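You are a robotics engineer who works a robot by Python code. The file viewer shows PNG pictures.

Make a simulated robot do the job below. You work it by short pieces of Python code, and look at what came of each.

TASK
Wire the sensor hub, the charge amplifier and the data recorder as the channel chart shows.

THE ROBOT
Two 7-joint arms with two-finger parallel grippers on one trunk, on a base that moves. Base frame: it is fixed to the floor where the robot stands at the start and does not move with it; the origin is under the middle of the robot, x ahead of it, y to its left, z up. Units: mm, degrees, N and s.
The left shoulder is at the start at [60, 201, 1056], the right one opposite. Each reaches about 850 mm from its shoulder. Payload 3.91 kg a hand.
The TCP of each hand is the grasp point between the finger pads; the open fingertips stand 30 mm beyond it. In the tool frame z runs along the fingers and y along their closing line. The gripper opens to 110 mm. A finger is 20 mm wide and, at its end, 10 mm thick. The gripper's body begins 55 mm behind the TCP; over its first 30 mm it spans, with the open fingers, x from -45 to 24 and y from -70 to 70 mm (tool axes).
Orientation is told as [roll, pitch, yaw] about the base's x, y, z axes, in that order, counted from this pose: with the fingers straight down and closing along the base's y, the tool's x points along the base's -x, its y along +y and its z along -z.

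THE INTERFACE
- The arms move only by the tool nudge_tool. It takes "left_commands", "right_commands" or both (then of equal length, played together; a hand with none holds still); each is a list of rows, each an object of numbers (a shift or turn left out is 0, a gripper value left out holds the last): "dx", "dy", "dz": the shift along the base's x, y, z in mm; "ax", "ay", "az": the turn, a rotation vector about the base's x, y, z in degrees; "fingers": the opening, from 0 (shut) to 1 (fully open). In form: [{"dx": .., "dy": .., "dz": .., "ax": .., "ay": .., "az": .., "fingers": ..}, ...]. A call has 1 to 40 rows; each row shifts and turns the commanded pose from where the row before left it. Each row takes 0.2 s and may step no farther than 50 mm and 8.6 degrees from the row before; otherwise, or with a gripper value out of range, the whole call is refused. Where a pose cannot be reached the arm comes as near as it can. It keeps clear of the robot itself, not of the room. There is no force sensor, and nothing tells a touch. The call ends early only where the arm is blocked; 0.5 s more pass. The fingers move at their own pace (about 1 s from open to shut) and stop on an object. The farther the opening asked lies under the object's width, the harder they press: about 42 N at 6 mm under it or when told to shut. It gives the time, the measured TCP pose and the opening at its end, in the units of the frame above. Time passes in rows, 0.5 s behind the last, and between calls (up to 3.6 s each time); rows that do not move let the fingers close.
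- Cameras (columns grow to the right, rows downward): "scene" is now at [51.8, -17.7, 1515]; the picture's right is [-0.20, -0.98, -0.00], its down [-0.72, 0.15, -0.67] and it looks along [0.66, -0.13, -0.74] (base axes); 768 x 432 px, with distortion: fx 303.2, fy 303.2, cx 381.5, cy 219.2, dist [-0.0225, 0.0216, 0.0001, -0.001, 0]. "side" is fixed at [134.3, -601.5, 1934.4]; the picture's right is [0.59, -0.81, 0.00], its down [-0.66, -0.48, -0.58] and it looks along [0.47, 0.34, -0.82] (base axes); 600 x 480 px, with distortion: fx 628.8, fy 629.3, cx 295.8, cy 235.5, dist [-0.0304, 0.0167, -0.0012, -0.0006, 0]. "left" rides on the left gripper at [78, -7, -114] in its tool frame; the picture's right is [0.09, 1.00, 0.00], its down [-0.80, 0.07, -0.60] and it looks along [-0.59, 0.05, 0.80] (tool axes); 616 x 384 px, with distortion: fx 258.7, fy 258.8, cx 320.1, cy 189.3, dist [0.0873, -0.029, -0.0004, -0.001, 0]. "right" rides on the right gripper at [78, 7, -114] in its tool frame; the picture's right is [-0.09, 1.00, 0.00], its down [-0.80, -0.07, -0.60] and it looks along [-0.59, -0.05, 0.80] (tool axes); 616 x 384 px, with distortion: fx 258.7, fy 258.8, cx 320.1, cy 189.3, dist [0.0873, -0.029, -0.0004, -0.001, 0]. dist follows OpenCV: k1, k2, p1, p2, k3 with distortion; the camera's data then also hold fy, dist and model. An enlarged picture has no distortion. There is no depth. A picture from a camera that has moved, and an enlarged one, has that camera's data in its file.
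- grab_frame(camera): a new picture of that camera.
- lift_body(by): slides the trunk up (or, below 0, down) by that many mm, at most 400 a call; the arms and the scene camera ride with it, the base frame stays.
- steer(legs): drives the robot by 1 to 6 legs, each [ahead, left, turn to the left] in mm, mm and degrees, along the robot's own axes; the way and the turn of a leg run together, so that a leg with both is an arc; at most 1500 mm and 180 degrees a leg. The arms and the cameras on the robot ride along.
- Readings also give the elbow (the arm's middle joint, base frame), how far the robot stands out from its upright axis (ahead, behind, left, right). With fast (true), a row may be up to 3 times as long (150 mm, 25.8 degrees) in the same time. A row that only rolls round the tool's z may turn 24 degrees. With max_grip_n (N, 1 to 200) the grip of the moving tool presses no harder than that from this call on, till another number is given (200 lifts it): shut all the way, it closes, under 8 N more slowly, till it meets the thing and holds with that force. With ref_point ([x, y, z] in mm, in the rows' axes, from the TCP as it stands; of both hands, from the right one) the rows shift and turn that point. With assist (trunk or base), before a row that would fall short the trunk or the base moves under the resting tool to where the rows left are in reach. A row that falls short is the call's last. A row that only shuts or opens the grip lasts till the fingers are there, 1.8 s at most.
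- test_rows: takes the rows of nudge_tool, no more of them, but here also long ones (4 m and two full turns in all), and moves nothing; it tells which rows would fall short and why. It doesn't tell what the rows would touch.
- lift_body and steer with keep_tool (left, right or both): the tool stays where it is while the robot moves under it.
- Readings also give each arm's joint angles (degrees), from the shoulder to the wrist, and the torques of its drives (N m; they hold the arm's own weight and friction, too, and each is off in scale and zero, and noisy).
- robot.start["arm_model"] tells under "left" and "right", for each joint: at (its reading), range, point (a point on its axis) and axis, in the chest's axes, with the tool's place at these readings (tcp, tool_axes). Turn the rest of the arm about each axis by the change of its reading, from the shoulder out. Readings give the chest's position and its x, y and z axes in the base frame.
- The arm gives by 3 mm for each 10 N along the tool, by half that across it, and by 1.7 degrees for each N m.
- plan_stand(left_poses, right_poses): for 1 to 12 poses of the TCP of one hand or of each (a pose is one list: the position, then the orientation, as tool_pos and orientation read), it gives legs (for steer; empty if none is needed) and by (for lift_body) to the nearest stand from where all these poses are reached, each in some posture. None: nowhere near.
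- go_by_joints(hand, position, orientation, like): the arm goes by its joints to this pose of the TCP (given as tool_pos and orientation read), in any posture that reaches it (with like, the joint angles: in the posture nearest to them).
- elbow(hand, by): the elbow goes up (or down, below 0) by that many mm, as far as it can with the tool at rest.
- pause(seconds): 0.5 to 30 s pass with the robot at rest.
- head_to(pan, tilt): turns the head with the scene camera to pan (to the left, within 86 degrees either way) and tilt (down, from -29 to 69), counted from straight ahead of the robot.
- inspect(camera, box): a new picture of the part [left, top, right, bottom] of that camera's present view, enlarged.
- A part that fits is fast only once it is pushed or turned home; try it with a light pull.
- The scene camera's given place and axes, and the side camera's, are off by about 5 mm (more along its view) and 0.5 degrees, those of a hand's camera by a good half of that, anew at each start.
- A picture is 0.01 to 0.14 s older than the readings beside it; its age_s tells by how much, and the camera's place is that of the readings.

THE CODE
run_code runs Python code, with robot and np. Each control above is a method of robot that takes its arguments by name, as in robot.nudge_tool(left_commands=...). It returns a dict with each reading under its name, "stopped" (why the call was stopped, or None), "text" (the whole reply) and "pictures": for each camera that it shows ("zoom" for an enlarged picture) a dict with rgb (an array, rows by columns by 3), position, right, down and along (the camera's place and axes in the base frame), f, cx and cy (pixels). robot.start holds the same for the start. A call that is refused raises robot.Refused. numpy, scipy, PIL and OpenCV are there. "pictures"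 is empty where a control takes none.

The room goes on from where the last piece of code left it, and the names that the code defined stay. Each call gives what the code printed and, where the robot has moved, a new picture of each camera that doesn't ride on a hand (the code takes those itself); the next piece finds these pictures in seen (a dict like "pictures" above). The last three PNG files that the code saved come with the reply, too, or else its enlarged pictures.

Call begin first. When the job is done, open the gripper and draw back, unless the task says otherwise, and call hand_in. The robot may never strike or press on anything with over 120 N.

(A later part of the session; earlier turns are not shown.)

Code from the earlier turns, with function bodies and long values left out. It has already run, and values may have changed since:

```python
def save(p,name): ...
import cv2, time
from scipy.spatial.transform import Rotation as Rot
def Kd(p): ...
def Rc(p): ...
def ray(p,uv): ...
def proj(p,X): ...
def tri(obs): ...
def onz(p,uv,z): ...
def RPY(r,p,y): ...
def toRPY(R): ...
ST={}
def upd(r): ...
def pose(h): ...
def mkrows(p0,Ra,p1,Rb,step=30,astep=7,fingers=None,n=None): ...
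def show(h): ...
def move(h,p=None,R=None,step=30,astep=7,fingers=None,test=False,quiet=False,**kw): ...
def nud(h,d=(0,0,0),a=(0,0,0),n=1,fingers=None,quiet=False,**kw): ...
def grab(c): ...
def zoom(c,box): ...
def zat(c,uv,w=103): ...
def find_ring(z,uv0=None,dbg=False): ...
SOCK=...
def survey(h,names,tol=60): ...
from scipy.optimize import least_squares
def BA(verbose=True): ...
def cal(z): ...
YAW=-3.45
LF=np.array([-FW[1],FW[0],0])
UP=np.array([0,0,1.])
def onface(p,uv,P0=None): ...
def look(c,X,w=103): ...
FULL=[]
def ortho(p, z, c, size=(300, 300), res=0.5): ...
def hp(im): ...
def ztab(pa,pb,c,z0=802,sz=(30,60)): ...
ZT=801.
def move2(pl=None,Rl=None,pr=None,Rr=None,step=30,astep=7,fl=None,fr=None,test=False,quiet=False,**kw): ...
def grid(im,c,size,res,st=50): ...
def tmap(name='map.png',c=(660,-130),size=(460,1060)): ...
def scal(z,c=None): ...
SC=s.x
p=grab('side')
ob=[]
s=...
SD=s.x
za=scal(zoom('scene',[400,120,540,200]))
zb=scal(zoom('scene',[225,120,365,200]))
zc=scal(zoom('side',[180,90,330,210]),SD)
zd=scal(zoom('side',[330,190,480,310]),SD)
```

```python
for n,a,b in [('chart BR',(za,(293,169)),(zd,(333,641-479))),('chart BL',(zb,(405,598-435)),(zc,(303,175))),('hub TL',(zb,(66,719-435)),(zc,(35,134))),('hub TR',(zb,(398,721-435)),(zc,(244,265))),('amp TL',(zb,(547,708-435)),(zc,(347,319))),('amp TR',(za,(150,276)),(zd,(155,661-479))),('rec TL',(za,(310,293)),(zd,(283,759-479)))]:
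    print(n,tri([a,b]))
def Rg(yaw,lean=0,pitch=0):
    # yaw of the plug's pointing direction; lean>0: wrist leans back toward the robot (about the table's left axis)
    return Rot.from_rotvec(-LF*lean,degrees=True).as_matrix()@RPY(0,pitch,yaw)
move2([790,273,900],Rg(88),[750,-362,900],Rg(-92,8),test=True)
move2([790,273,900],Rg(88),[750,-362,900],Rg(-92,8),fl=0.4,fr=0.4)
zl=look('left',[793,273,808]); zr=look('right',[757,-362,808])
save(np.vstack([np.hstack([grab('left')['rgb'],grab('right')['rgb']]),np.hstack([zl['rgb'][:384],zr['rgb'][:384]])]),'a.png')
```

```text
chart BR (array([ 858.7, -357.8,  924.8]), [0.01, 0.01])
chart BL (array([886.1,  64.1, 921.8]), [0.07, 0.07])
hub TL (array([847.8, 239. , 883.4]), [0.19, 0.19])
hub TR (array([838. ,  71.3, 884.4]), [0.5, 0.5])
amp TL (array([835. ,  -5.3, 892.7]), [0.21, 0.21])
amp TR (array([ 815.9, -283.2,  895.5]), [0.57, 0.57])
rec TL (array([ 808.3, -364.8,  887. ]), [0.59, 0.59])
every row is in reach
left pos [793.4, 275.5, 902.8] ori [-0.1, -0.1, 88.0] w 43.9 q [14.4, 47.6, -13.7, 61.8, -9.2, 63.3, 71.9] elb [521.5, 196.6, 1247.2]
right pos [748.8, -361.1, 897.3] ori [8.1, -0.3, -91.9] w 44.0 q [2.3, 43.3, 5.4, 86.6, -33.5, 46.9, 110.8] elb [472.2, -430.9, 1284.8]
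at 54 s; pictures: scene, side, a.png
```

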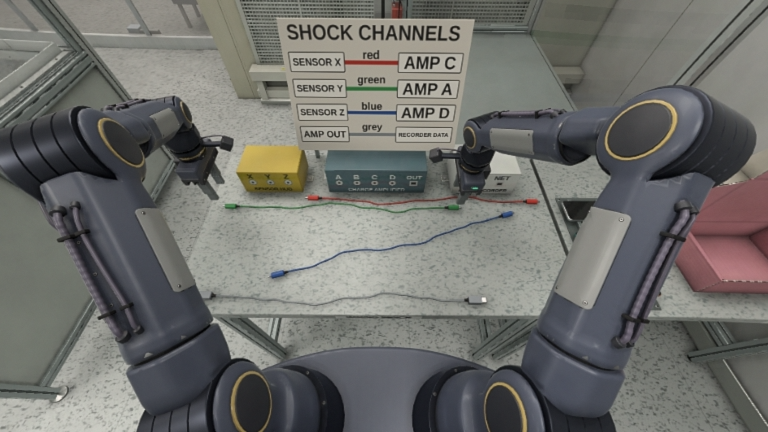

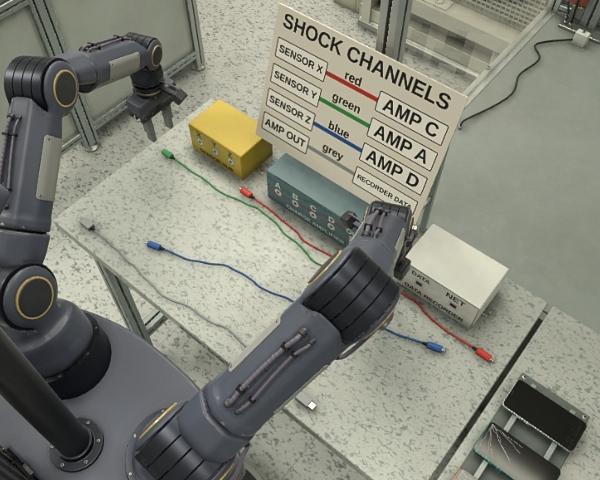

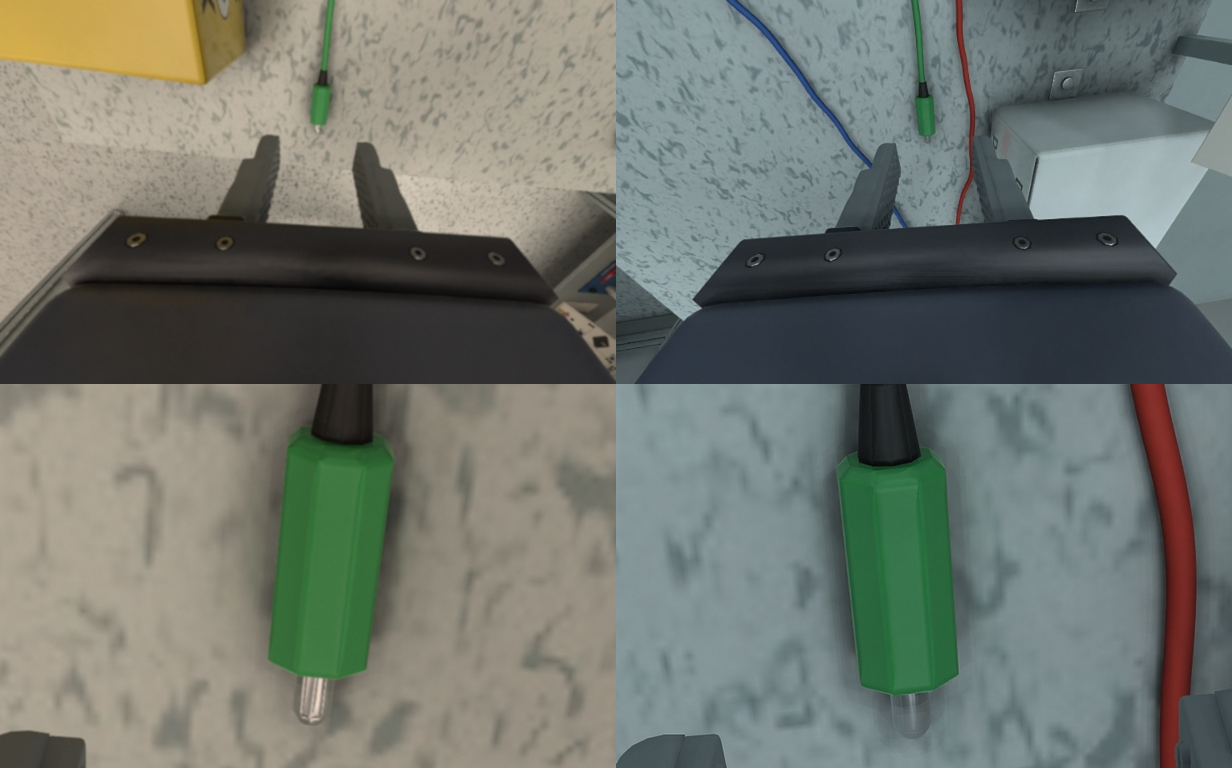

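```python
def cmask(rgb,col):
    f=cv2.GaussianBlur(rgb.astype(np.float32),(0,0),0.7); r,g,b=f[...,0],f[...,1],f[...,2]; s=r+g+b+20
    if col=='green': m=((g-np.maximum(r,b))/s>0.06)
    if col=='red': m=((r-np.maximum(g,b))/s>0.13)
    if col=='blue': m=((b-np.maximum(r,g))/s>0.10)
    return cv2.morphologyEx(m.astype(np.uint8),cv2.MORPH_OPEN,np.ones((3,3),np.uint8))
def prism(c,Rp,W,L):
    a=np.radians(22.5+45*np.arange(8)); rr=W/2/np.cos(np.radians(22.5))
    V=np.array([[s*L/2,rr*np.cos(t),rr*np.sin(t)] for s in(-1,1) for t in a]); return c+V@Rp.T
def Rz(y): return Rot.from_euler('z',y,degrees=True).as_matrix()
def hulld(uv,pts):
    h=cv2.convexHull(uv.astype(np.float32),returnPoints=False).ravel(); P=uv[h]; e=np.roll(P,-1,0)-P; n=np.stack([e[:,1],-e[:,0]],1); n/=np.linalg.norm(n,axis=1)[:,None]
    if ((P.mean(0)-P[0])@n[0])>0: n=-n
    return (pts@n.T-(P*n).sum(1)).max(1)
def contour(z,col,X):
    m=cmask(z['rgb'],col); n,lab,st,cen=cv2.connectedComponentsWithStats(m); u=proj(z,X)
    k=min([i for i in range(1,n) if st[i,4]>1500],key=lambda i:np.linalg.norm(cen[i]-u))
    c=max(cv2.findContours((lab==k).astype(np.uint8),cv2.RETR_EXTERNAL,cv2.CHAIN_APPROX_NONE)[0],key=len)[:,0].astype(float)
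    return c,cen[k]
PW,PL=14.,30.
def fit_table(z,col,X,yaw,free=False):
    c,cen=contour(z,col,X); X=onz(z,cen,ZT+PW/2)
    def f(x):
        W,L=(x[3],x[4]) if free else (PW,PL)
        return hulld(proj(z,prism(np.array([x[0],x[1],ZT+W/2]),Rz(x[2]),W,L)),c)+0.5
    s=least_squares(f,[X[0],X[1],yaw]+([PW,PL] if free else []),loss='cauchy',f_scale=1.5,diff_step=1e-5)
    return s.x,float(np.median(np.abs(s.fun)))
def draw_prism(z,c,Rp,im=None,pin=True):
    im=z['rgb'].copy() if im is None else im
    uv=proj(z,prism(c,Rp,PW,PL)); 
    for i in range(8):
        for a,b in[(i,(i+1)%8),(8+i,8+(i+1)%8),(i,8+i)]: cv2.line(im,tuple(np.round(uv[a]*16).astype(int).tolist()),tuple(np.round(uv[b]*16).astype(int).tolist()),(255,255,0),1,cv2.LINE_AA,4)
    return im
a=fit_table(zl,'green',[793,273,808],88,True); b=fit_table(zr,'green',[757,-362,808],-92,True); print(a,b)
for z,x,tip in[(zl,a[0],(310,725-384)),(zr,b[0],(911-616,739-384))]:
    T=onz(z,tip,ZT+x[3]/2); print('tip',T,(T-np.array([x[0],x[1],ZT+x[3]/2]))@Rz(x[2]))
print('pin dia',np.linalg.norm(onz(zl,(297,320),808)-onz(zl,(328,322),808)),np.linalg.norm(onz(zr,(892-616,330),808)-onz(zr,(928-616,328),808)))
save(np.hstack([draw_prism(z,np.array([x[0],x[1],808]),Rz(x[2]))[:384] for z,x in[(zl,a[0]),(zr,b[0])]]),'a.png')
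```

```text
(array([790.1, 271.1,  86.4,  13.8,  27.5]), 0.3786689030897499) (array([ 754. , -361.2,  -93.4,   13.6,   28.5]), 0.32577688196414556)
tip [791.5 294.9 807.9] [23.9  0.1  0. ]
tip [ 752.2 -385.6  807.8] [24.5 -0.4  0. ]
pin dia 4.4028763824110495 5.148628102499429
at 54 s; pictures: a.png
```

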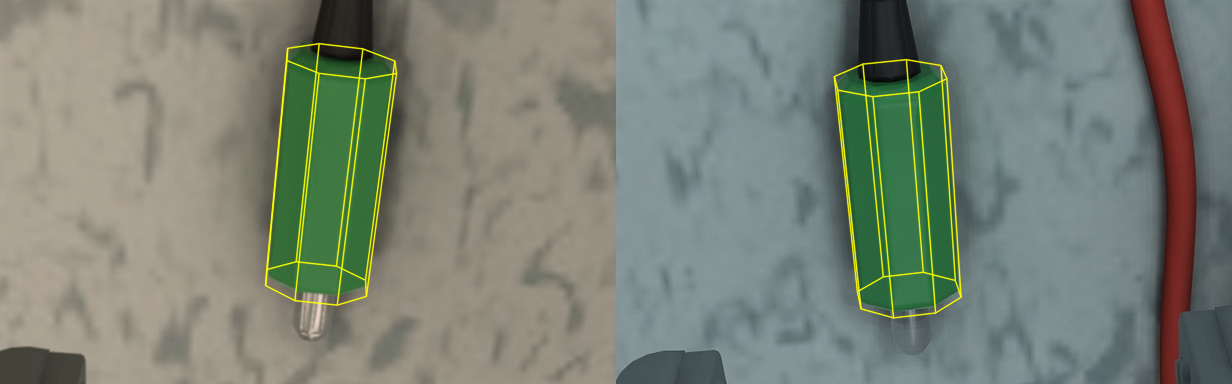

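```python
PW,PL,TIP=14.,28.,24.2
def err(h,p,R):
    p0,Ra=pose(h); return np.array(p)-p0,Rot.from_matrix(R@Ra.T).as_rotvec(degrees=True)
def fine(T,tol=0.6,atol=0.35,it=4,quiet=False):
    for i in range(it):
        E={h:err(h,*T[h]) for h in T}
        if all(np.linalg.norm(d)<tol and np.linalg.norm(a)<atol for d,a in E.values()): break
        upd(robot.nudge_tool(**{h+'_commands':mkrows(*pose(h),T[h][0],T[h][1])[:1] if False else mkrows(np.zeros(3),np.eye(3),E[h][0]*0.9,Rot.from_rotvec(E[h][1]*0.9,degrees=True).as_matrix(),n=2) for h in T}))
    if not quiet:
        for h in T: d,a=err(h,*T[h]); print(h,'err',d,a,'its',i,'w',ST[h+'_width'])
def grasp_pose(x,y,yaw,lean=0,back=1.5,clear=2.0,half=7):
    R=Rg(yaw,lean); c=np.array([x,y,ZT+half])-Rz(yaw)[:,0]*back
    depth=half-clear-np.sin(np.radians(abs(lean)))*22   # how far the tips go past the plug's axis
    return c-R[:,2]*(30-depth),R
xl=fit_table(zl,'green',[793,273,808],88)[0]; xr=fit_table(zr,'green',[757,-362,808],-92)[0]; print(xl,xr)
GL=grasp_pose(*xl); GR=grasp_pose(*xr,lean=4,clear=1.5); print(GL[0],GR[0])
move2(GL[0]+UP*22,GL[1],GR[0]+UP*22,GR[1],step=15,fl=0.25,fr=0.25)
fine({'left':(GL[0]+UP*22,GL[1]),'right':(GR[0]+UP*22,GR[1])})
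zl=look('left',[*xl[:2],808],150); zr=look('right',[*xr[:2],808],150)
print(fit_table(zl,'green',[793,273,808],88),fit_table(zr,'green',[757,-362,808],-92))
save(np.vstack([np.hstack([grab('left')['rgb'],grab('right')['rgb']]),np.hstack([zl['rgb'][:380],zr['rgb'][:380]])]),'a.png')
```

```text
[790.1 270.8  86.7] [ 753.9 -361.2  -92.7]
[790.  269.3 833. ] [ 752.2 -359.6  834. ]
left pos [788.7, 270.2, 854.9] ori [0.0, 0.1, 86.8] w 28.2 q [15.5, 51.4, -13.6, 64.3, -9.2, 57.3, 71.2] elb [535.2, 196.5, 1231.1]
right pos [751.5, -360.2, 857.1] ori [4.2, -0.4, -92.5] w 27.9 q [2.9, 49.7, 4.3, 82.7, -32.6, 47.7, 110.5] elb [501.7, -430.5, 1258.1]
left err [-1.6 -1.1  0.4] [ 0.2  0.2 -0. ] its 3 w 28.2
right err [ 3.2 -2.8 -2.4] [ 0.2  0.3 -0.1] its 3 w 27.9
(array([789.8, 271. ,  86.8]), 0.8548683759076994) (array([ 755.2, -361.2,  -93.3]), 0.8457721520411496)
at 58 s; pictures: scene, side, a.png
```

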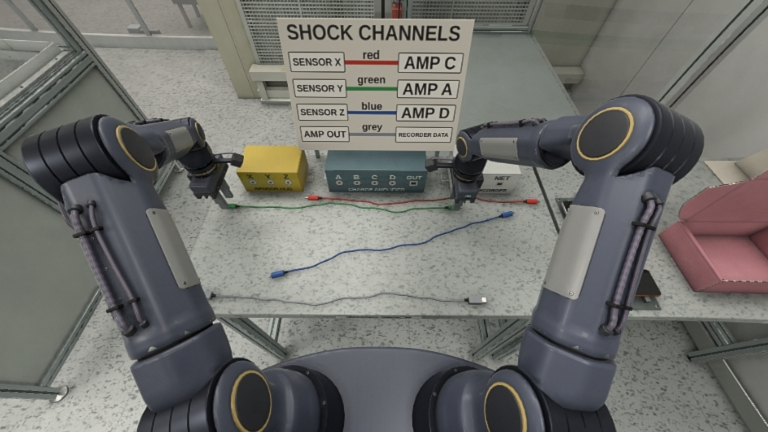

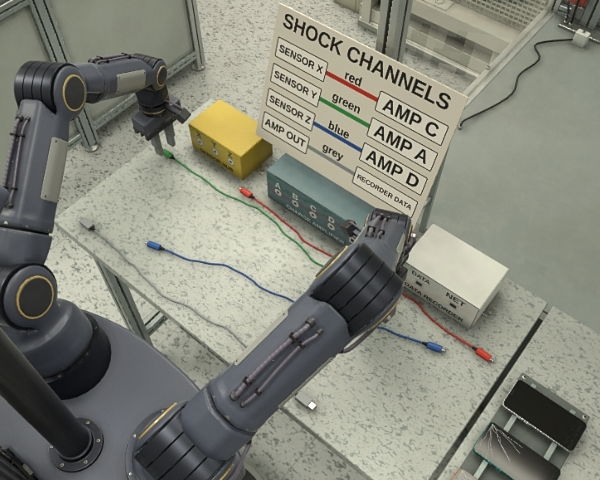

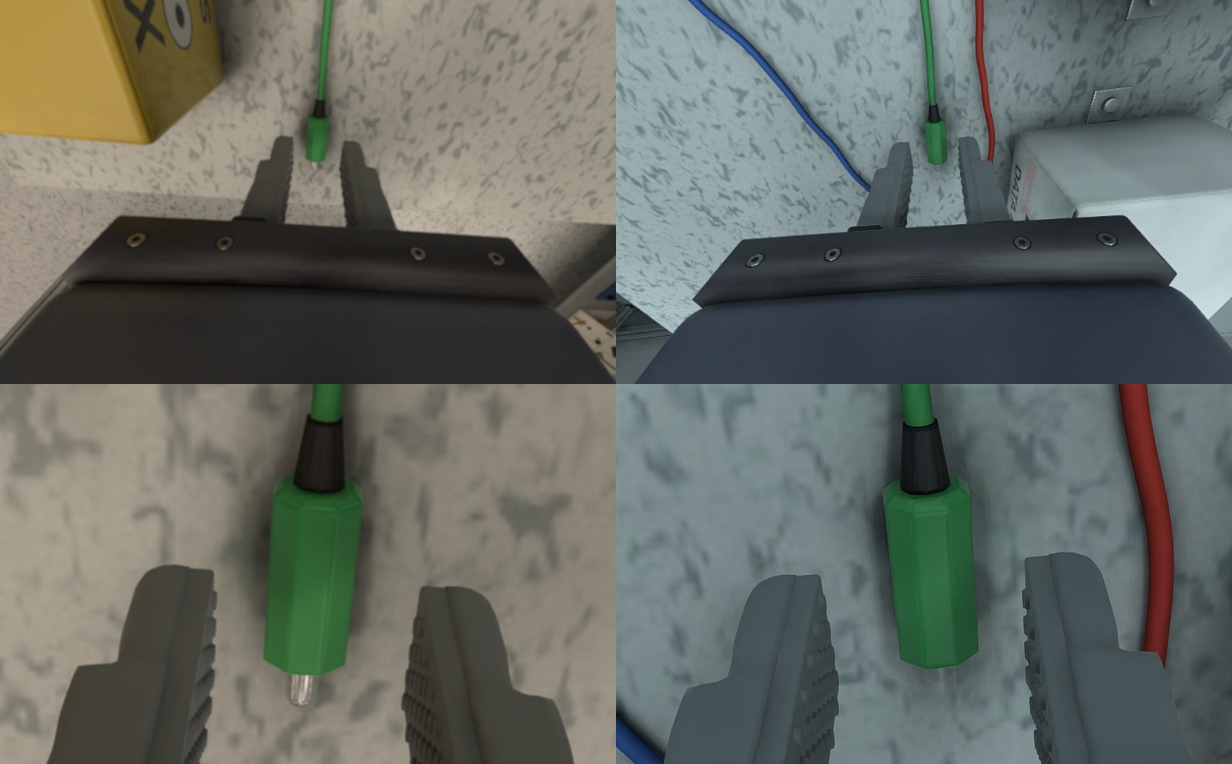

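```python
def lg(tag): print(tag,ST['time_s'],'L',ST['left_tool_pos'],ST['left_orientation'],'R',ST['right_tool_pos'],ST['right_orientation'],'chest',ST['chest position'])
lg('now')
for i in range(3): upd(robot.pause(seconds=1)); lg('pause')
for i in range(2): nud('right',quiet=True); lg('zero')
for i in range(4): nud('right',(0,0,1),quiet=True); lg('z+1')
upd(robot.pause(seconds=1)); lg('pause')
for i in range(4): nud('right',(1,0,0),quiet=True); lg('x+1')
upd(robot.pause(seconds=1)); lg('pause')
for i in range(4): nud('right',(0,-1,0),quiet=True); lg('y-1')
upd(robot.pause(seconds=1)); lg('pause')
```

```text
now 58.0 L [791.6, 270.4, 854.6] [-0.2, 0.2, 86.7] R [749.0, -356.8, 858.4] [4.3, -0.2, -92.6] chest [201.6, -120.1, 1055.9]
pause 59.0 L [791.6, 270.3, 854.6] [-0.2, 0.2, 86.7] R [748.9, -357.1, 857.9] [4.3, -0.2, -92.6] chest [201.6, -120.2, 1055.9]
pause 60.0 L [791.6, 270.3, 854.6] [-0.2, 0.2, 86.7] R [748.9, -357.1, 857.9] [4.3, -0.2, -92.6] chest [201.6, -120.2, 1055.9]
pause 61.0 L [791.6, 270.3, 854.6] [-0.2, 0.2, 86.7] R [748.9, -357.1, 857.9] [4.3, -0.2, -92.6] chest [201.6, -120.2, 1055.9]
zero 61.2 L [791.6, 270.3, 854.6] [-0.2, 0.2, 86.7] R [748.9, -357.1, 857.9] [4.3, -0.2, -92.6] chest [201.6, -120.2, 1055.9]
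zero 61.5 L [791.6, 270.3, 854.6] [-0.2, 0.2, 86.7] R [748.9, -357.1, 857.9] [4.3, -0.2, -92.6] chest [201.6, -120.2, 1055.9]
z+1 62.0 L [791.6, 270.3, 854.6] [-0.2, 0.2, 86.7] R [749.8, -358.6, 857.6] [4.3, -0.2, -92.6] chest [201.6, -120.2, 1055.9]
z+1 62.5 L [791.6, 270.3, 854.6] [-0.2, 0.2, 86.7] R [749.9, -359.3, 859.1] [4.3, -0.2, -92.6] chest [201.6, -120.1, 1055.9]
z+1 63.2 L [791.6, 270.3, 854.6] [-0.2, 0.2, 86.7] R [749.8, -359.8, 859.4] [4.3, -0.2, -92.6] chest [201.6, -120.2, 1055.9]
z+1 63.7 L [791.6, 270.3, 854.6] [-0.2, 0.2, 86.7] R [749.0, -358.2, 860.0] [4.3, -0.2, -92.6] chest [201.6, -120.1, 1055.9]
pause 64.7 L [791.6, 270.3, 854.6] [-0.2, 0.2, 86.7] R [748.9, -358.1, 859.9] [4.3, -0.2, -92.6] chest [201.6, -120.2, 1055.9]
x+1 65.2 L [791.7, 270.3, 854.6] [-0.2, 0.2, 86.7] R [751.4, -359.1, 861.9] [4.3, -0.2, -92.6] chest [201.6, -120.2, 1055.9]
x+1 65.7 L [791.6, 270.3, 854.6] [-0.2, 0.2, 86.7] R [751.8, -358.6, 862.6] [4.3, -0.2, -92.6] chest [201.6, -120.2, 1055.9]
x+1 66.3 L [791.7, 270.3, 854.6] [-0.2, 0.2, 86.7] R [752.1, -357.8, 860.2] [4.3, -0.2, -92.6] chest [201.6, -120.2, 1055.9]
x+1 67.0 L [791.7, 270.3, 854.6] [-0.2, 0.2, 86.7] R [754.4, -358.2, 859.5] [4.3, -0.2, -92.6] chest [201.6, -120.2, 1055.9]
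pause 68.0 L [791.6, 270.3, 854.6] [-0.2, 0.2, 86.7] R [754.3, -357.8, 859.8] [4.3, -0.2, -92.6] chest [201.6, -120.2, 1055.9]
y-1 68.3 L [791.6, 270.3, 854.6] [-0.2, 0.2, 86.7] R [753.2, -360.3, 861.2] [4.3, -0.2, -92.6] chest [201.6, -120.2, 1055.9]
y-1 68.9 L [791.6, 270.3, 854.6] [-0.2, 0.2, 86.7] R [753.3, -360.8, 861.1] [4.3, -0.2, -92.6] chest [201.6, -120.2, 1055.9]
y-1 69.6 L [791.7, 270.3, 854.6] [-0.2, 0.2, 86.7] R [755.3, -361.2, 861.8] [4.3, -0.1, -92.6] chest [201.6, -120.2, 1055.9]
y-1 69.9 L [791.6, 270.3, 854.6] [-0.2, 0.2, 86.7] R [754.5, -362.4, 861.7] [4.3, -0.2, -92.6] chest [201.6, -120.2, 1055.9]
pause 70.9 L [791.6, 270.3, 854.6] [-0.2, 0.2, 86.7] R [754.6, -362.4, 861.8] [4.3, -0.2, -92.6] chest [201.6, -120.2, 1055.9]
at 71 s; pictures: scene, side
```

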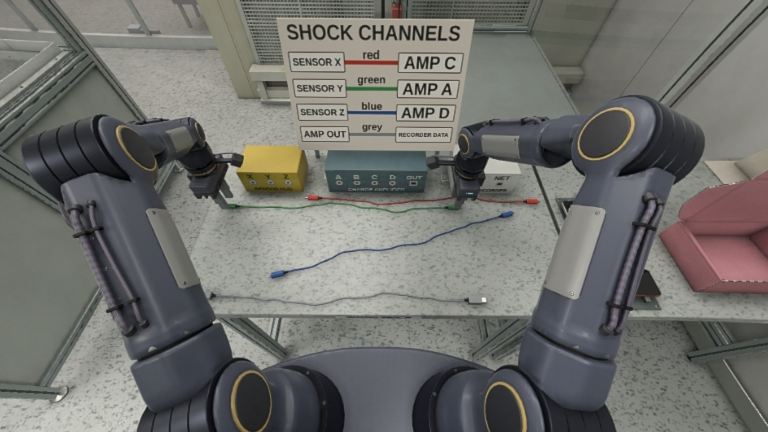

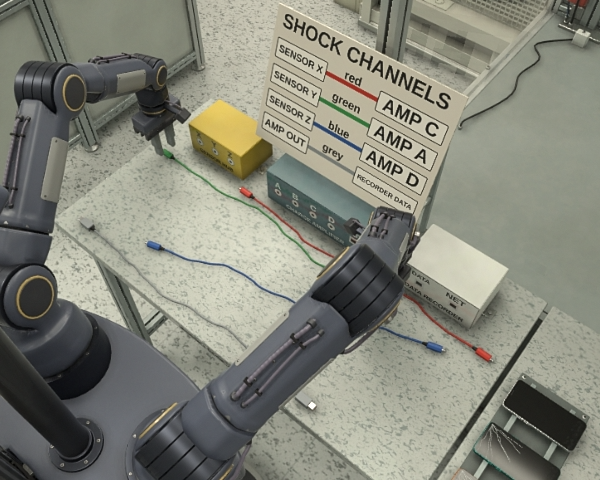

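```python
box=[269,110,372,174]
def rel():
    z=cal(zoom('right',box)); c,cen=contour(z,'green',[*xr[:2],808]); p0,Ra=pose('right')
    return cen, Ra.T@(np.array(z['position'])-p0), p0
np.set_printoptions(precision=2)
print(*rel())
for d in [(-1,0,0)]*4+[(1,0,0)]*2+[(0,1,0)]*3+[(0,0,-1)]*3:
    nud('right',d,quiet=True); a=rel(); upd(robot.pause(seconds=0.5)); b=rel(); print(d,a[0],b[0],b[1],b[2])
```

```text
[261.69 149.53] [  76.82    7.51 -112.83] [ 754.6 -362.4  861.8]
(-1, 0, 0) [270.6  142.48] [270.36 141.93] [  75.32    7.65 -113.82] [ 753.8 -361.8  861.5]
(-1, 0, 0) [285.17 138.23] [285.47 138.28] [  78.24    7.87 -111.91] [ 751.9 -363.8  861.9]
(-1, 0, 0) [295.74 139.52] [294.87 139.17] [  75.82    9.77 -112.96] [ 750.  -361.5  861.9]
(-1, 0, 0) [294.79 139.09] [294.79 139.13] [  75.82    9.77 -112.96] [ 750.  -361.5  861.9]
(1, 0, 0) [286.61 145.17] [287.14 145.29] [  76.27    8.67 -113.24] [ 750.7 -362.2  861.4]
(1, 0, 0) [278.1  139.77] [278.41 140.24] [  76.09    9.11 -112.41] [ 752.  -362.6  861. ]
(0, 1, 0) [286.74 144.84] [286.01 148.34] [  76.14    8.16 -114.38] [ 752.4 -361.5  860.5]
(0, 1, 0) [287.89 160.07] [287.42 159.16] [  77.57    8.69 -112.95] [ 752.1 -361.6  861.6]
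(0, 1, 0) [287.47 159.74] [287.97 160.96] [  77.57    8.69 -112.95] [ 752.  -361.2  861.9]
(0, 0, -1) [289.55 170.11] [289.87 170.08] [  77.37    8.6  -113.05] [ 751.4 -359.8  859.6]
(0, 0, -1) [290.5  174.68] [291.14 175.57] [  76.99    7.07 -113.77] [ 751.9 -359.6  858. ]
(0, 0, -1) [284.24 181.91] [283.58 182.11] [  75.19    9.23 -113.4 ] [ 751.1 -358.9  857.4]
at 83 s; pictures: scene, side, 275_zoom.png, 277_zoom.png, 279_zoom.png
```

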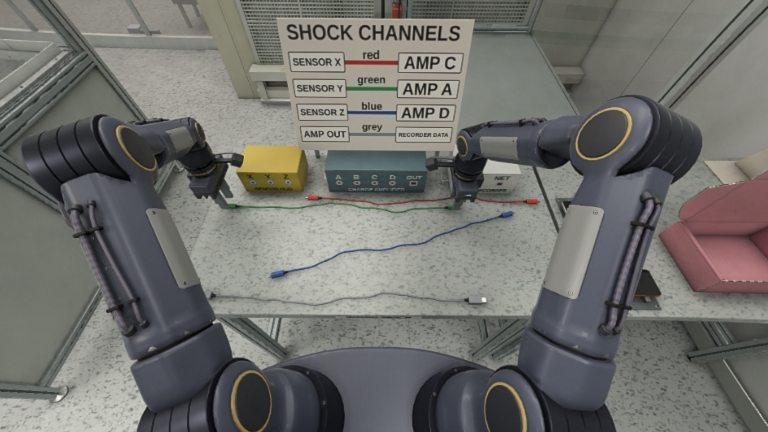

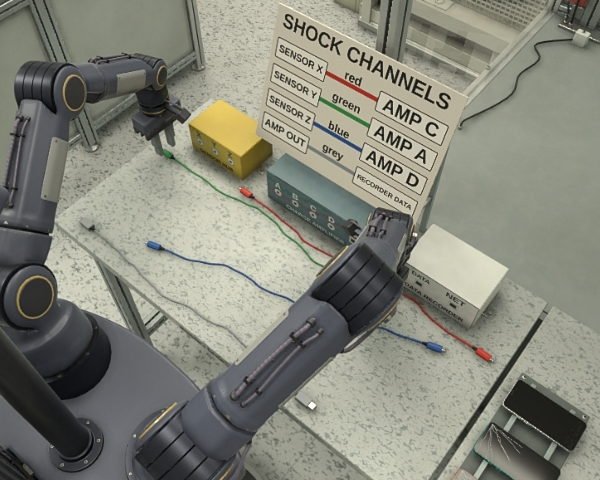

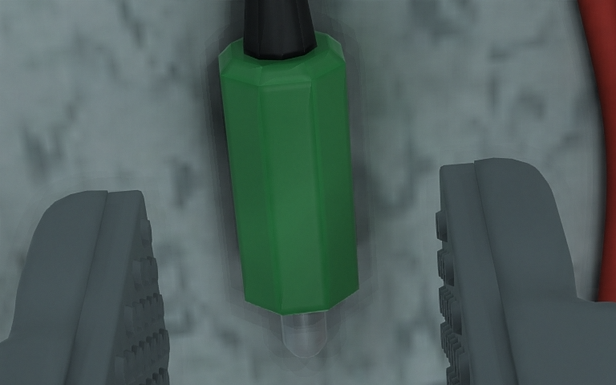

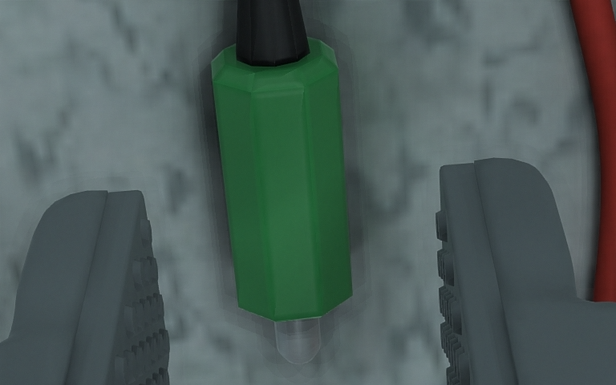

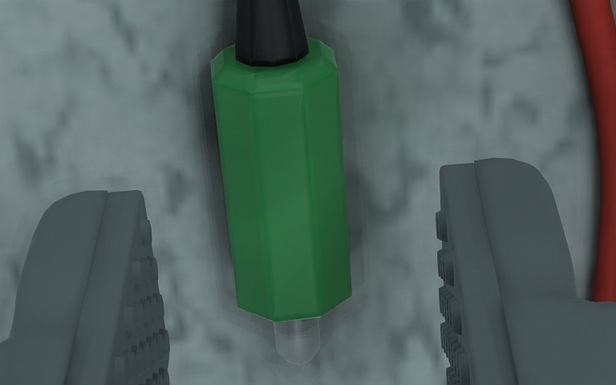

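```python
np.set_printoptions(precision=1)
def meas(h): return np.array(ST[h+'_tool_pos'],float),RPY(*ST[h+'_orientation'])
EST={h:list(meas(h)) for h in('left','right')}
def pose(h): return EST[h][0].copy(),EST[h][1].copy()
def send(cmds,gain=None,**kw):
    r=upd(robot.nudge_tool(**{h+'_commands':cmds[h] for h in cmds},**kw))
    for h,rows in cmds.items():
        p,R=EST[h]; L=0
        for w in rows:
            d=np.array([w.get(k,0) for k in('dx','dy','dz')]); a=np.array([w.get(k,0) for k in('ax','ay','az')])
            p=p+d; R=Rot.from_rotvec(a,degrees=True).as_matrix()@R; L+=np.linalg.norm(d)+3*np.linalg.norm(a)
        mp,mR=meas(h)
        g=(0.45 if L>60 else 0.25 if L>0 else 0) if gain is None else gain
        if r.get('stopped'): g=1; print(r['text'])
        if np.linalg.norm(mp-p)>3.5 : print('NOTE',h,'off by',mp-p)
        EST[h]=[p+g*(mp-p),Rot.from_rotvec(g*Rot.from_matrix(mR@R.T).as_rotvec()).as_matrix()@R]
    return r
def go(T,step=30,astep=7,f=None,test=False,quiet=False,gain=None,**kw):
    # T: {hand:(pos,R)}; f: {hand:opening}
    f=f or {}; P={h:pose(h) for h in T}
    T={h:(P[h][0] if T[h][0] is None else np.array(T[h][0],float),P[h][1] if T[h][1] is None else T[h][1]) for h in T}
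    n=max(len(mkrows(*P[h],*T[h],step,astep)) for h in T)
    C={h:mkrows(*P[h],*T[h],fingers=f.get(h),n=n) for h in T}
    if test:
        t=robot.test_rows(**{h+'_commands':C[h] for h in C}); print(t['text']); return t
    for i in range(0,n,40):
        r=send({h:C[h][i:i+40] for h in C},gain,**kw)
        if r.get('stopped'): break
    if not quiet:
        for h in T: show(h)
    return r
def shift(D,step=30,**kw): return go({h:(pose(h)[0]+np.array(D[h],float),None) for h in D},step=step,**kw)
def grip(F,**kw):
    r=send({h:[{'fingers':float(F[h])}] for h in F},**kw); upd(robot.pause(seconds=0.5)); print({h:ST[h+'_width'] for h in F}); return r
OFF={'left':np.array([78,-7,-114.]),'right':np.array([78,7,-114.])}
def grab(c):
    r=robot.grab_frame(camera=c); p=r['pictures'][c]; p['cam']=c
    if c in OFF: p['tool']=meas(c)
    return p
def zoom(c,box):
    r=robot.inspect(camera=c,box=[int(round(x)) for x in box]); p=r['pictures']['zoom']; p['cam']=c
    if c in OFF: p['tool']=meas(c)
    return p
def both(name='a.png',w=150,uv=((318,165),(318,165))):
    zl=cal(zat('left',uv[0],w)); zr=cal(zat('right',uv[1],w))
    save(np.vstack([np.hstack([grab('left')['rgb'],grab('right')['rgb']]),np.hstack([fitim(zl['rgb']),fitim(zr['rgb'])])]),name); return zl,zr
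def fitim(im,H=384,W=616):
    o=np.zeros((H,W,3),np.uint8); h,w=min(H,im.shape[0]),min(W,im.shape[1]); o[:h,:w]=im[:h,:w]; return o
xr[0]+=0.6; GR=grasp_pose(*xr,lean=4,clear=1.5)
go({'left':(GL[0]+UP*8,GL[1]),'right':(GR[0]+UP*8,GR[1])},step=8)
go({'left':GL,'right':GR},step=4)
both('a.png')
grip({'left':0,'right':0})
show('left');show('right')
_=both('b.png')
```

```text
left pos [789.8, 270.0, 841.3] ori [-0.2, -0.3, 86.7] w 28.2 q [15.6, 52.6, -13.9, 64.6, -9.2, 55.5, 71.4] elb [538.2, 199.4, 1224.5]
right pos [753.9, -360.2, 842.9] ori [4.2, -0.4, -93.0] w 27.9 q [2.7, 51.5, 3.2, 82.2, -32.3, 46.2, 110.7] elb [505.6, -425.7, 1249.9]
left pos [789.0, 269.7, 832.7] ori [-0.2, -0.3, 86.7] w 28.2 q [15.9, 53.4, -13.9, 64.6, -9.1, 54.5, 71.3] elb [539.3, 199.3, 1219.5]
right pos [754.0, -358.7, 834.2] ori [4.2, -0.4, -93.0] w 27.9 q [2.8, 52.4, 2.8, 82.2, -32.5, 45.1, 110.9] elb [508.8, -425.0, 1245.7]
{'left': 12.3, 'right': 12.5}
left pos [788.9, 268.9, 833.4] ori [-0.1, -0.3, 86.7] w 12.3 q [15.9, 53.5, -13.8, 64.6, -9.1, 54.5, 71.4] elb [539.7, 196.9, 1222.2]
right pos [754.7, -360.8, 834.0] ori [3.7, 0.0, -93.0] w 12.5 q [4.0, 52.7, 4.4, 81.8, -33.5, 45.9, 111.2] elb [509.3, -430.3, 1244.2]
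at 86 s; pictures: scene, side, a.png, b.png
```

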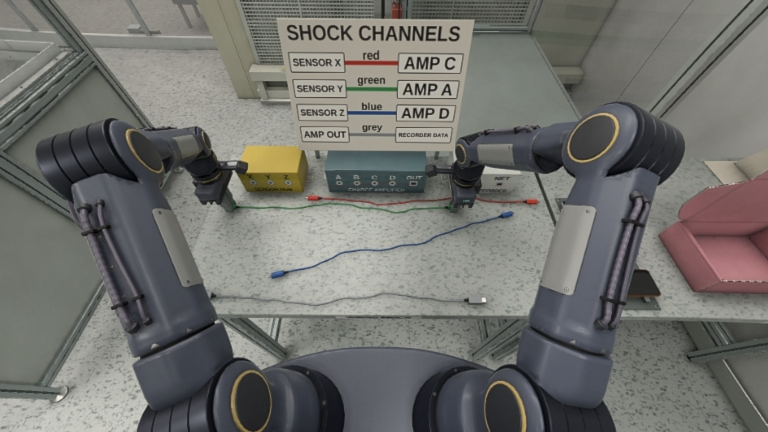

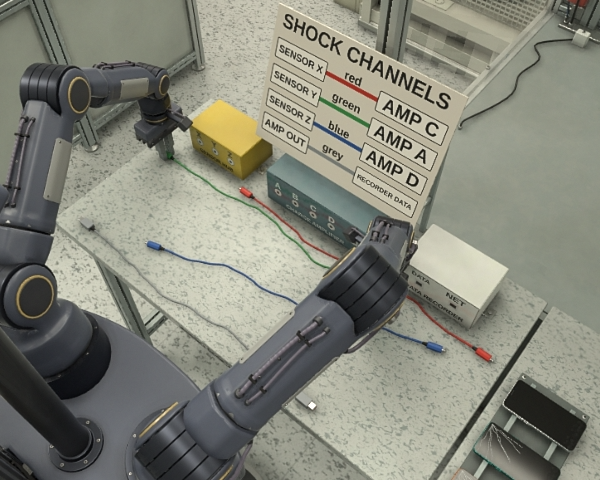

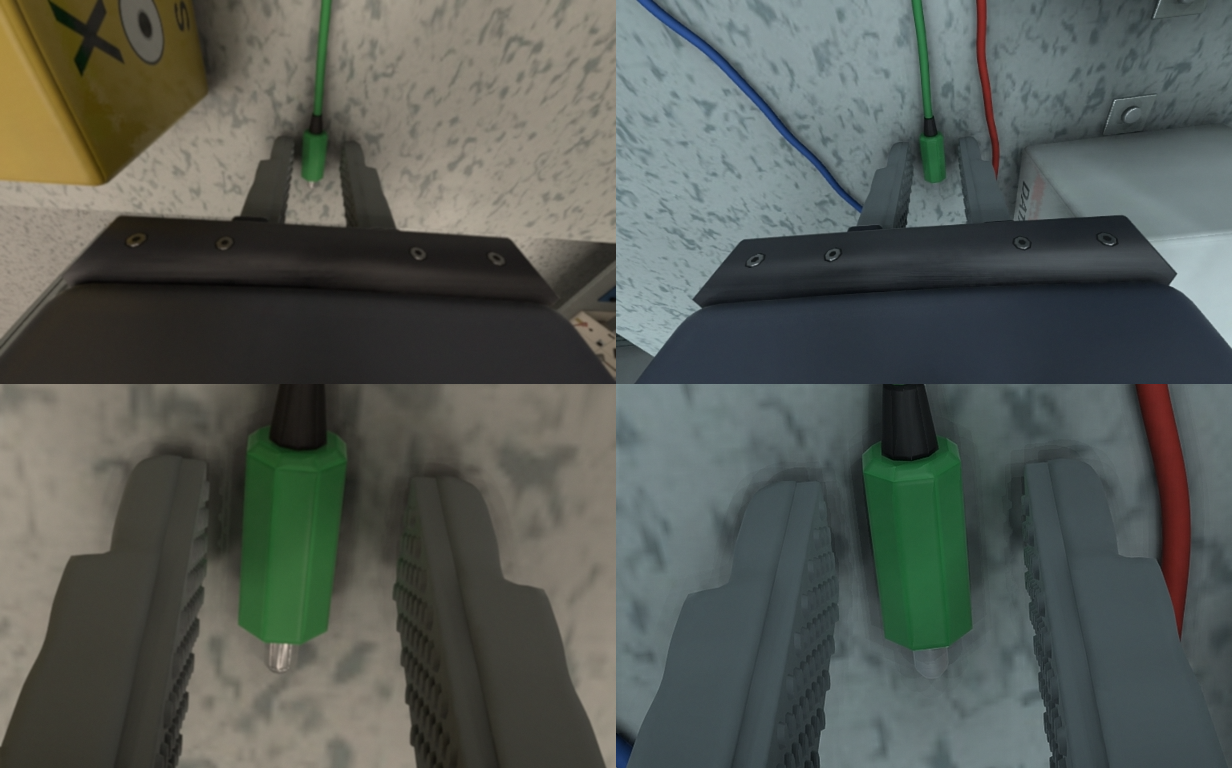

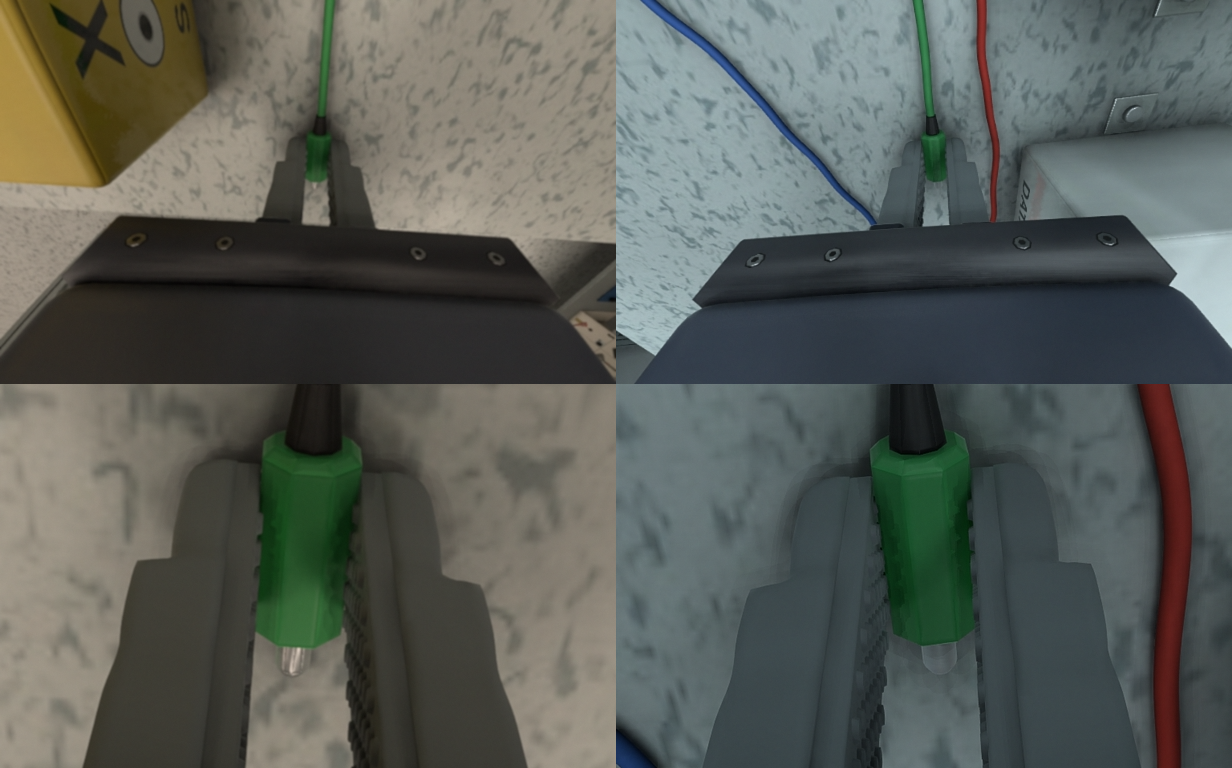

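```python
go({'left':([780,262,870],None),'right':([738,-355,870],None)},step=10)
go({'left':([740,258,970],None),'right':([710,-352,970],Rg(-93))},step=20)
T={'left':([548,255,970],Rg(87)),'right':([532,-355,970],Rg(-93))}
go(T,test=True); go(T,step=20)
upd(robot.pause(seconds=1))
_=both()
```

```text
left pos [779.1, 261.7, 870.6] ori [-0.1, -0.3, 86.7] w 12.3 q [13.5, 48.3, -14.5, 68.2, -9.4, 56.6, 72.2] elb [521.9, 193.7, 1245.8]
right pos [736.0, -357.3, 870.5] ori [3.7, 0.0, -93.0] w 12.5 q [2.5, 46.9, 4.6, 86.1, -32.4, 47.9, 111.8] elb [486.7, -429.3, 1271.9]
left pos [738.2, 257.0, 970.6] ori [0.2, -0.3, 86.7] w 12.3 q [9.7, 33.7, -14.2, 75.3, -12.4, 64.9, 73.6] elb [461.3, 192.9, 1307.2]
right pos [710.2, -352.0, 971.7] ori [-0.1, -0.1, -93.1] w 12.5 q [0.6, 35.7, 8.7, 85.6, -28.1, 64.1, 109.8] elb [440.3, -431.0, 1312.9]
every row is in reach
left pos [547.6, 254.5, 970.9] ori [0.2, 0.2, 86.7] w 12.3 q [9.6, 5.5, -19.7, 114.7, -19.9, 52.0, 72.3] elb [311.5, 196.2, 1371.6]
right pos [531.8, -354.8, 968.5] ori [0.0, -0.1, -93.0] w 12.5 q [0.4, 10.7, 6.9, 123.5, -27.7, 51.5, 114.6] elb [304.3, -442.6, 1367.7]
at 93 s; pictures: scene, side, a.png
```

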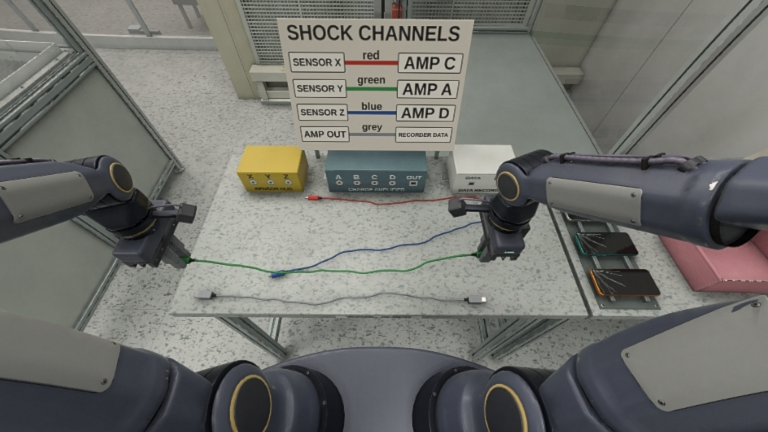

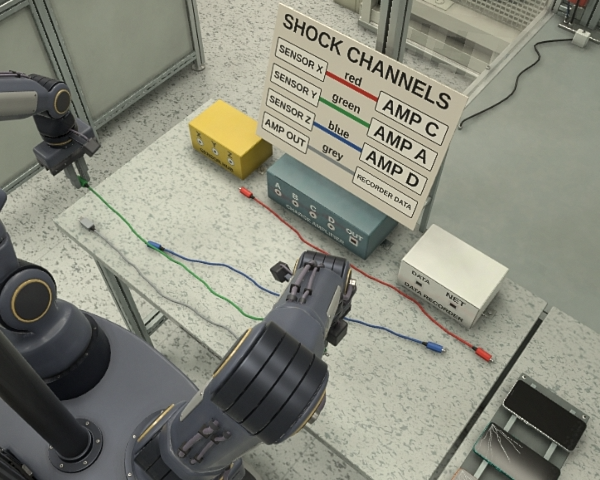

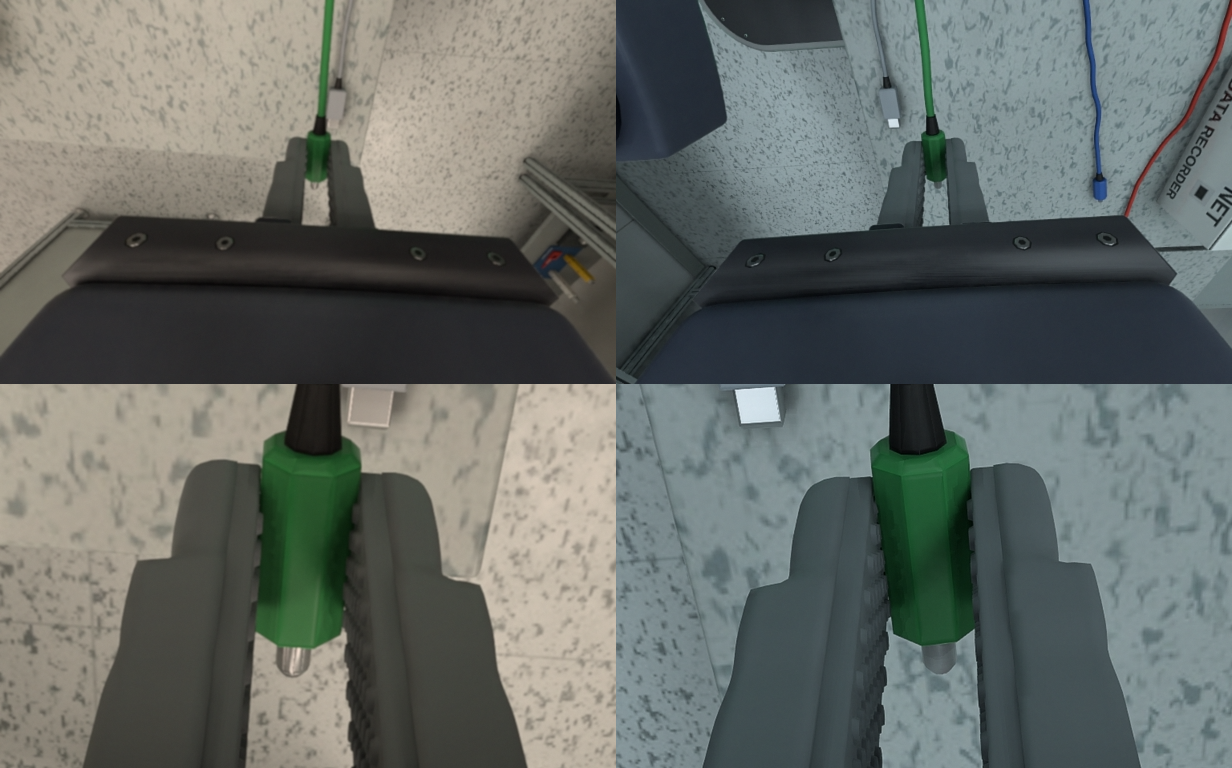

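```python
go({'left':([552,255,885],None),'right':([534,-355,885],None)},step=12)
go({'left':([578,258,845],Rg(82)),'right':([552,-358,845],Rg(-90))},step=8)
go({'left':([582,262,834],None),'right':([555,-362,835],None)},step=4)
grip({'left':0.25,'right':0.25})
shift({'left':(0,0,60),'right':(0,0,60)},step=15)
go({'left':([640,330,1000],RPY(0,0,YAW+40)),'right':([640,-600,1000],RPY(0,0,YAW-40))})
tmap()
```

```text
left pos [551.2, 254.7, 884.8] ori [0.2, 0.1, 86.7] w 12.3 q [14.4, 18.4, -21.1, 118.3, -17.8, 34.5, 70.1] elb [382.7, 206.0, 1348.1]
right pos [533.5, -356.1, 884.3] ori [0.0, -0.1, -93.0] w 12.4 q [2.8, 23.6, 3.2, 127.6, -39.3, 35.2, 123.5] elb [378.2, -448.9, 1344.2]
left pos [578.7, 257.0, 845.4] ori [-0.3, -0.2, 82.1] w 12.3 q [17.3, 27.6, -18.8, 113.9, -16.6, 29.2, 65.9] elb [427.5, 215.1, 1319.5]
right pos [552.6, -358.9, 845.3] ori [0.2, 0.3, -90.0] w 12.4 q [3.4, 32.1, 0.5, 124.0, -43.4, 29.8, 122.8] elb [418.8, -448.0, 1320.3]
left pos [581.4, 262.5, 833.0] ori [-0.3, -0.2, 82.1] w 12.3 q [18.7, 29.6, -18.4, 112.9, -16.0, 28.0, 65.0] elb [439.1, 218.0, 1315.5]
right pos [555.5, -360.5, 835.6] ori [0.1, 0.3, -90.0] w 12.4 q [3.7, 33.9, -0.7, 123.5, -44.5, 28.1, 123.0] elb [428.6, -447.2, 1317.6]
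{'left': 27.1, 'right': 27.5}
left pos [581.2, 260.7, 894.1] ori [-0.2, -0.2, 82.1] w 27.1 q [14.5, 20.4, -19.2, 112.4, -16.6, 38.2, 65.7] elb [393.7, 205.8, 1340.2]
right pos [554.3, -360.8, 895.0] ori [0.1, 0.3, -90.0] w 27.5 q [4.3, 23.8, 4.6, 122.9, -35.9, 38.9, 116.0] elb [377.1, -447.9, 1342.6]
left pos [639.9, 329.1, 998.5] ori [0.4, 0.1, 36.7] w 27.1 q [22.9, 19.0, -9.6, 87.2, -15.9, 64.2, 14.2] elb [379.9, 221.1, 1341.8]
right pos [641.3, -601.1, 1001.2] ori [-0.3, 0.1, -43.4] w 27.5 q [33.4, 25.9, 13.4, 78.9, -26.3, 70.1, 26.2] elb [362.6, -517.9, 1315.2]
at 103 s; pictures: scene, side, map.png
```

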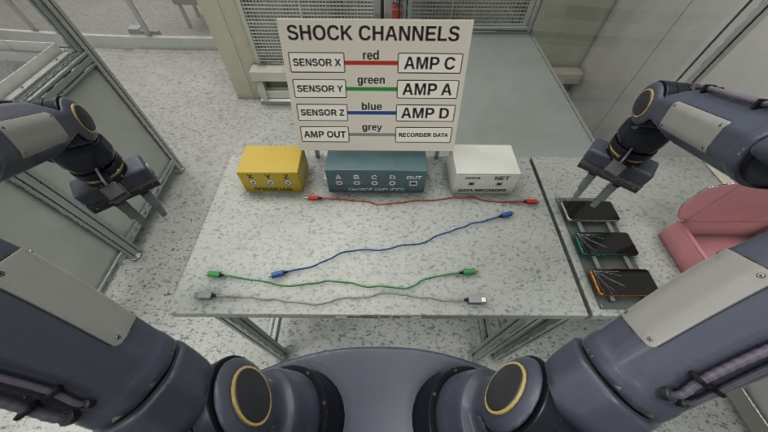

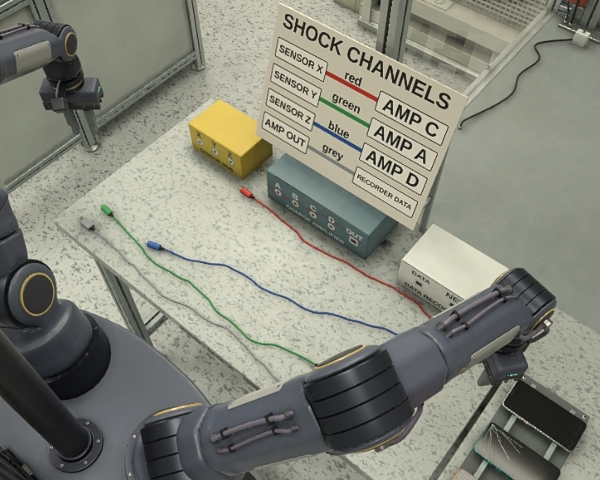

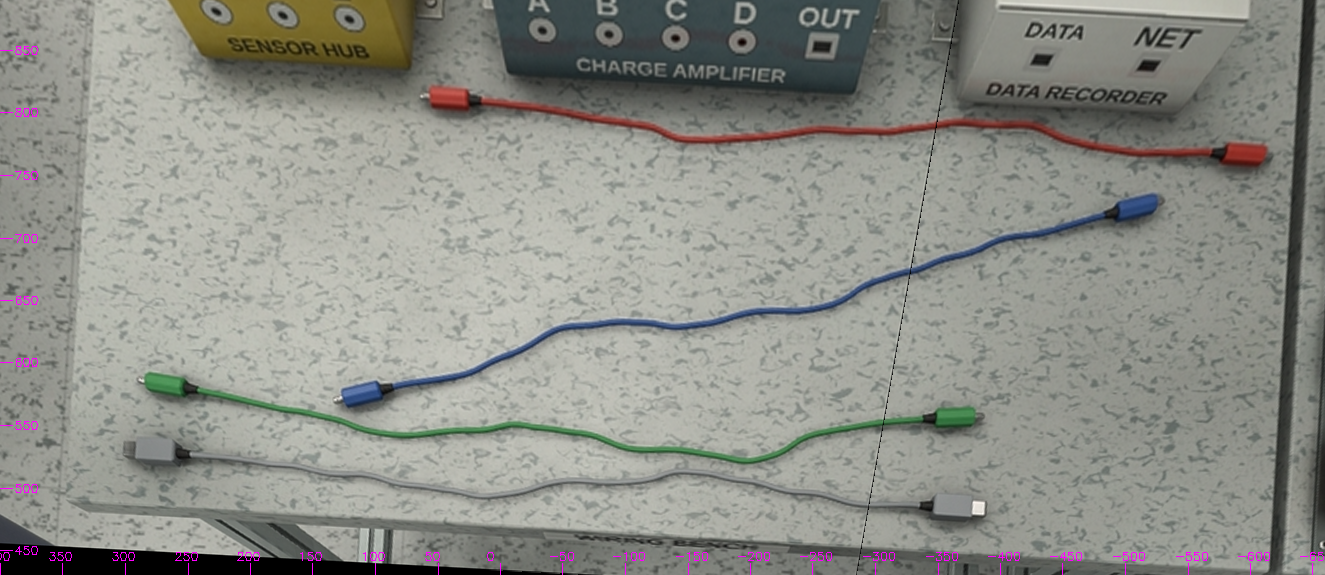

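```python
T={'left':([770,39,920],Rg(87,7)),'right':([760,-592,920],Rg(-93))}
go(T,test=True); go(T,f={'left':0.25,'right':0.25})
go({'left':([790,38,872],None),'right':([764,-592,865],None)},step=12)
zl=look('left',[810,39,808],130); zr=look('right',[765,-594,808],130)
xl,e1=fit_table(zl,'red',[810,39,808],87); xr,e2=fit_table(zr,'red',[765,-594,808],-93); print(xl,e1,xr,e2)
save(np.vstack([np.hstack([grab('left')['rgb'],grab('right')['rgb']]),np.hstack([fitim(draw_prism(z,np.array([x[0],x[1],808]),Rz(x[2]))) for z,x in[(zl,xl),(zr,xr)]])]),'a.png')
save(zoom('side',[190,70,340,210]),'b.png')
```

```text
every row is in reach
left pos [771.1, 38.3, 920.2] ori [-6.9, 0.0, 87.0] w 27.1 q [-12.9, 42.8, -14.0, 85.1, -14.8, 47.7, 101.6] elb [496.0, 98.6, 1306.7]
right pos [762.2, -589.7, 920.6] ori [-0.3, 0.1, -93.1] w 27.5 q [21.3, 49.6, 2.3, 53.6, -21.8, 71.0, 76.0] elb [477.9, -502.6, 1230.5]
left pos [788.5, 39.7, 871.5] ori [-6.9, 0.0, 87.0] w 27.1 q [-10.1, 49.9, -13.8, 81.7, -14.1, 43.3, 100.6] elb [526.9, 92.8, 1277.1]
right pos [764.6, -592.4, 865.5] ori [-0.3, 0.1, -93.1] w 27.5 q [23.6, 54.7, 3.2, 54.0, -23.5, 65.5, 76.6] elb [490.0, -507.6, 1203.8]
[806.6  40.9  85.4] 1.008002328944201 [ 765.2 -592.1  -93.5] 1.5495846451410955
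at 108 s; pictures: scene, side, a.png, b.png
```

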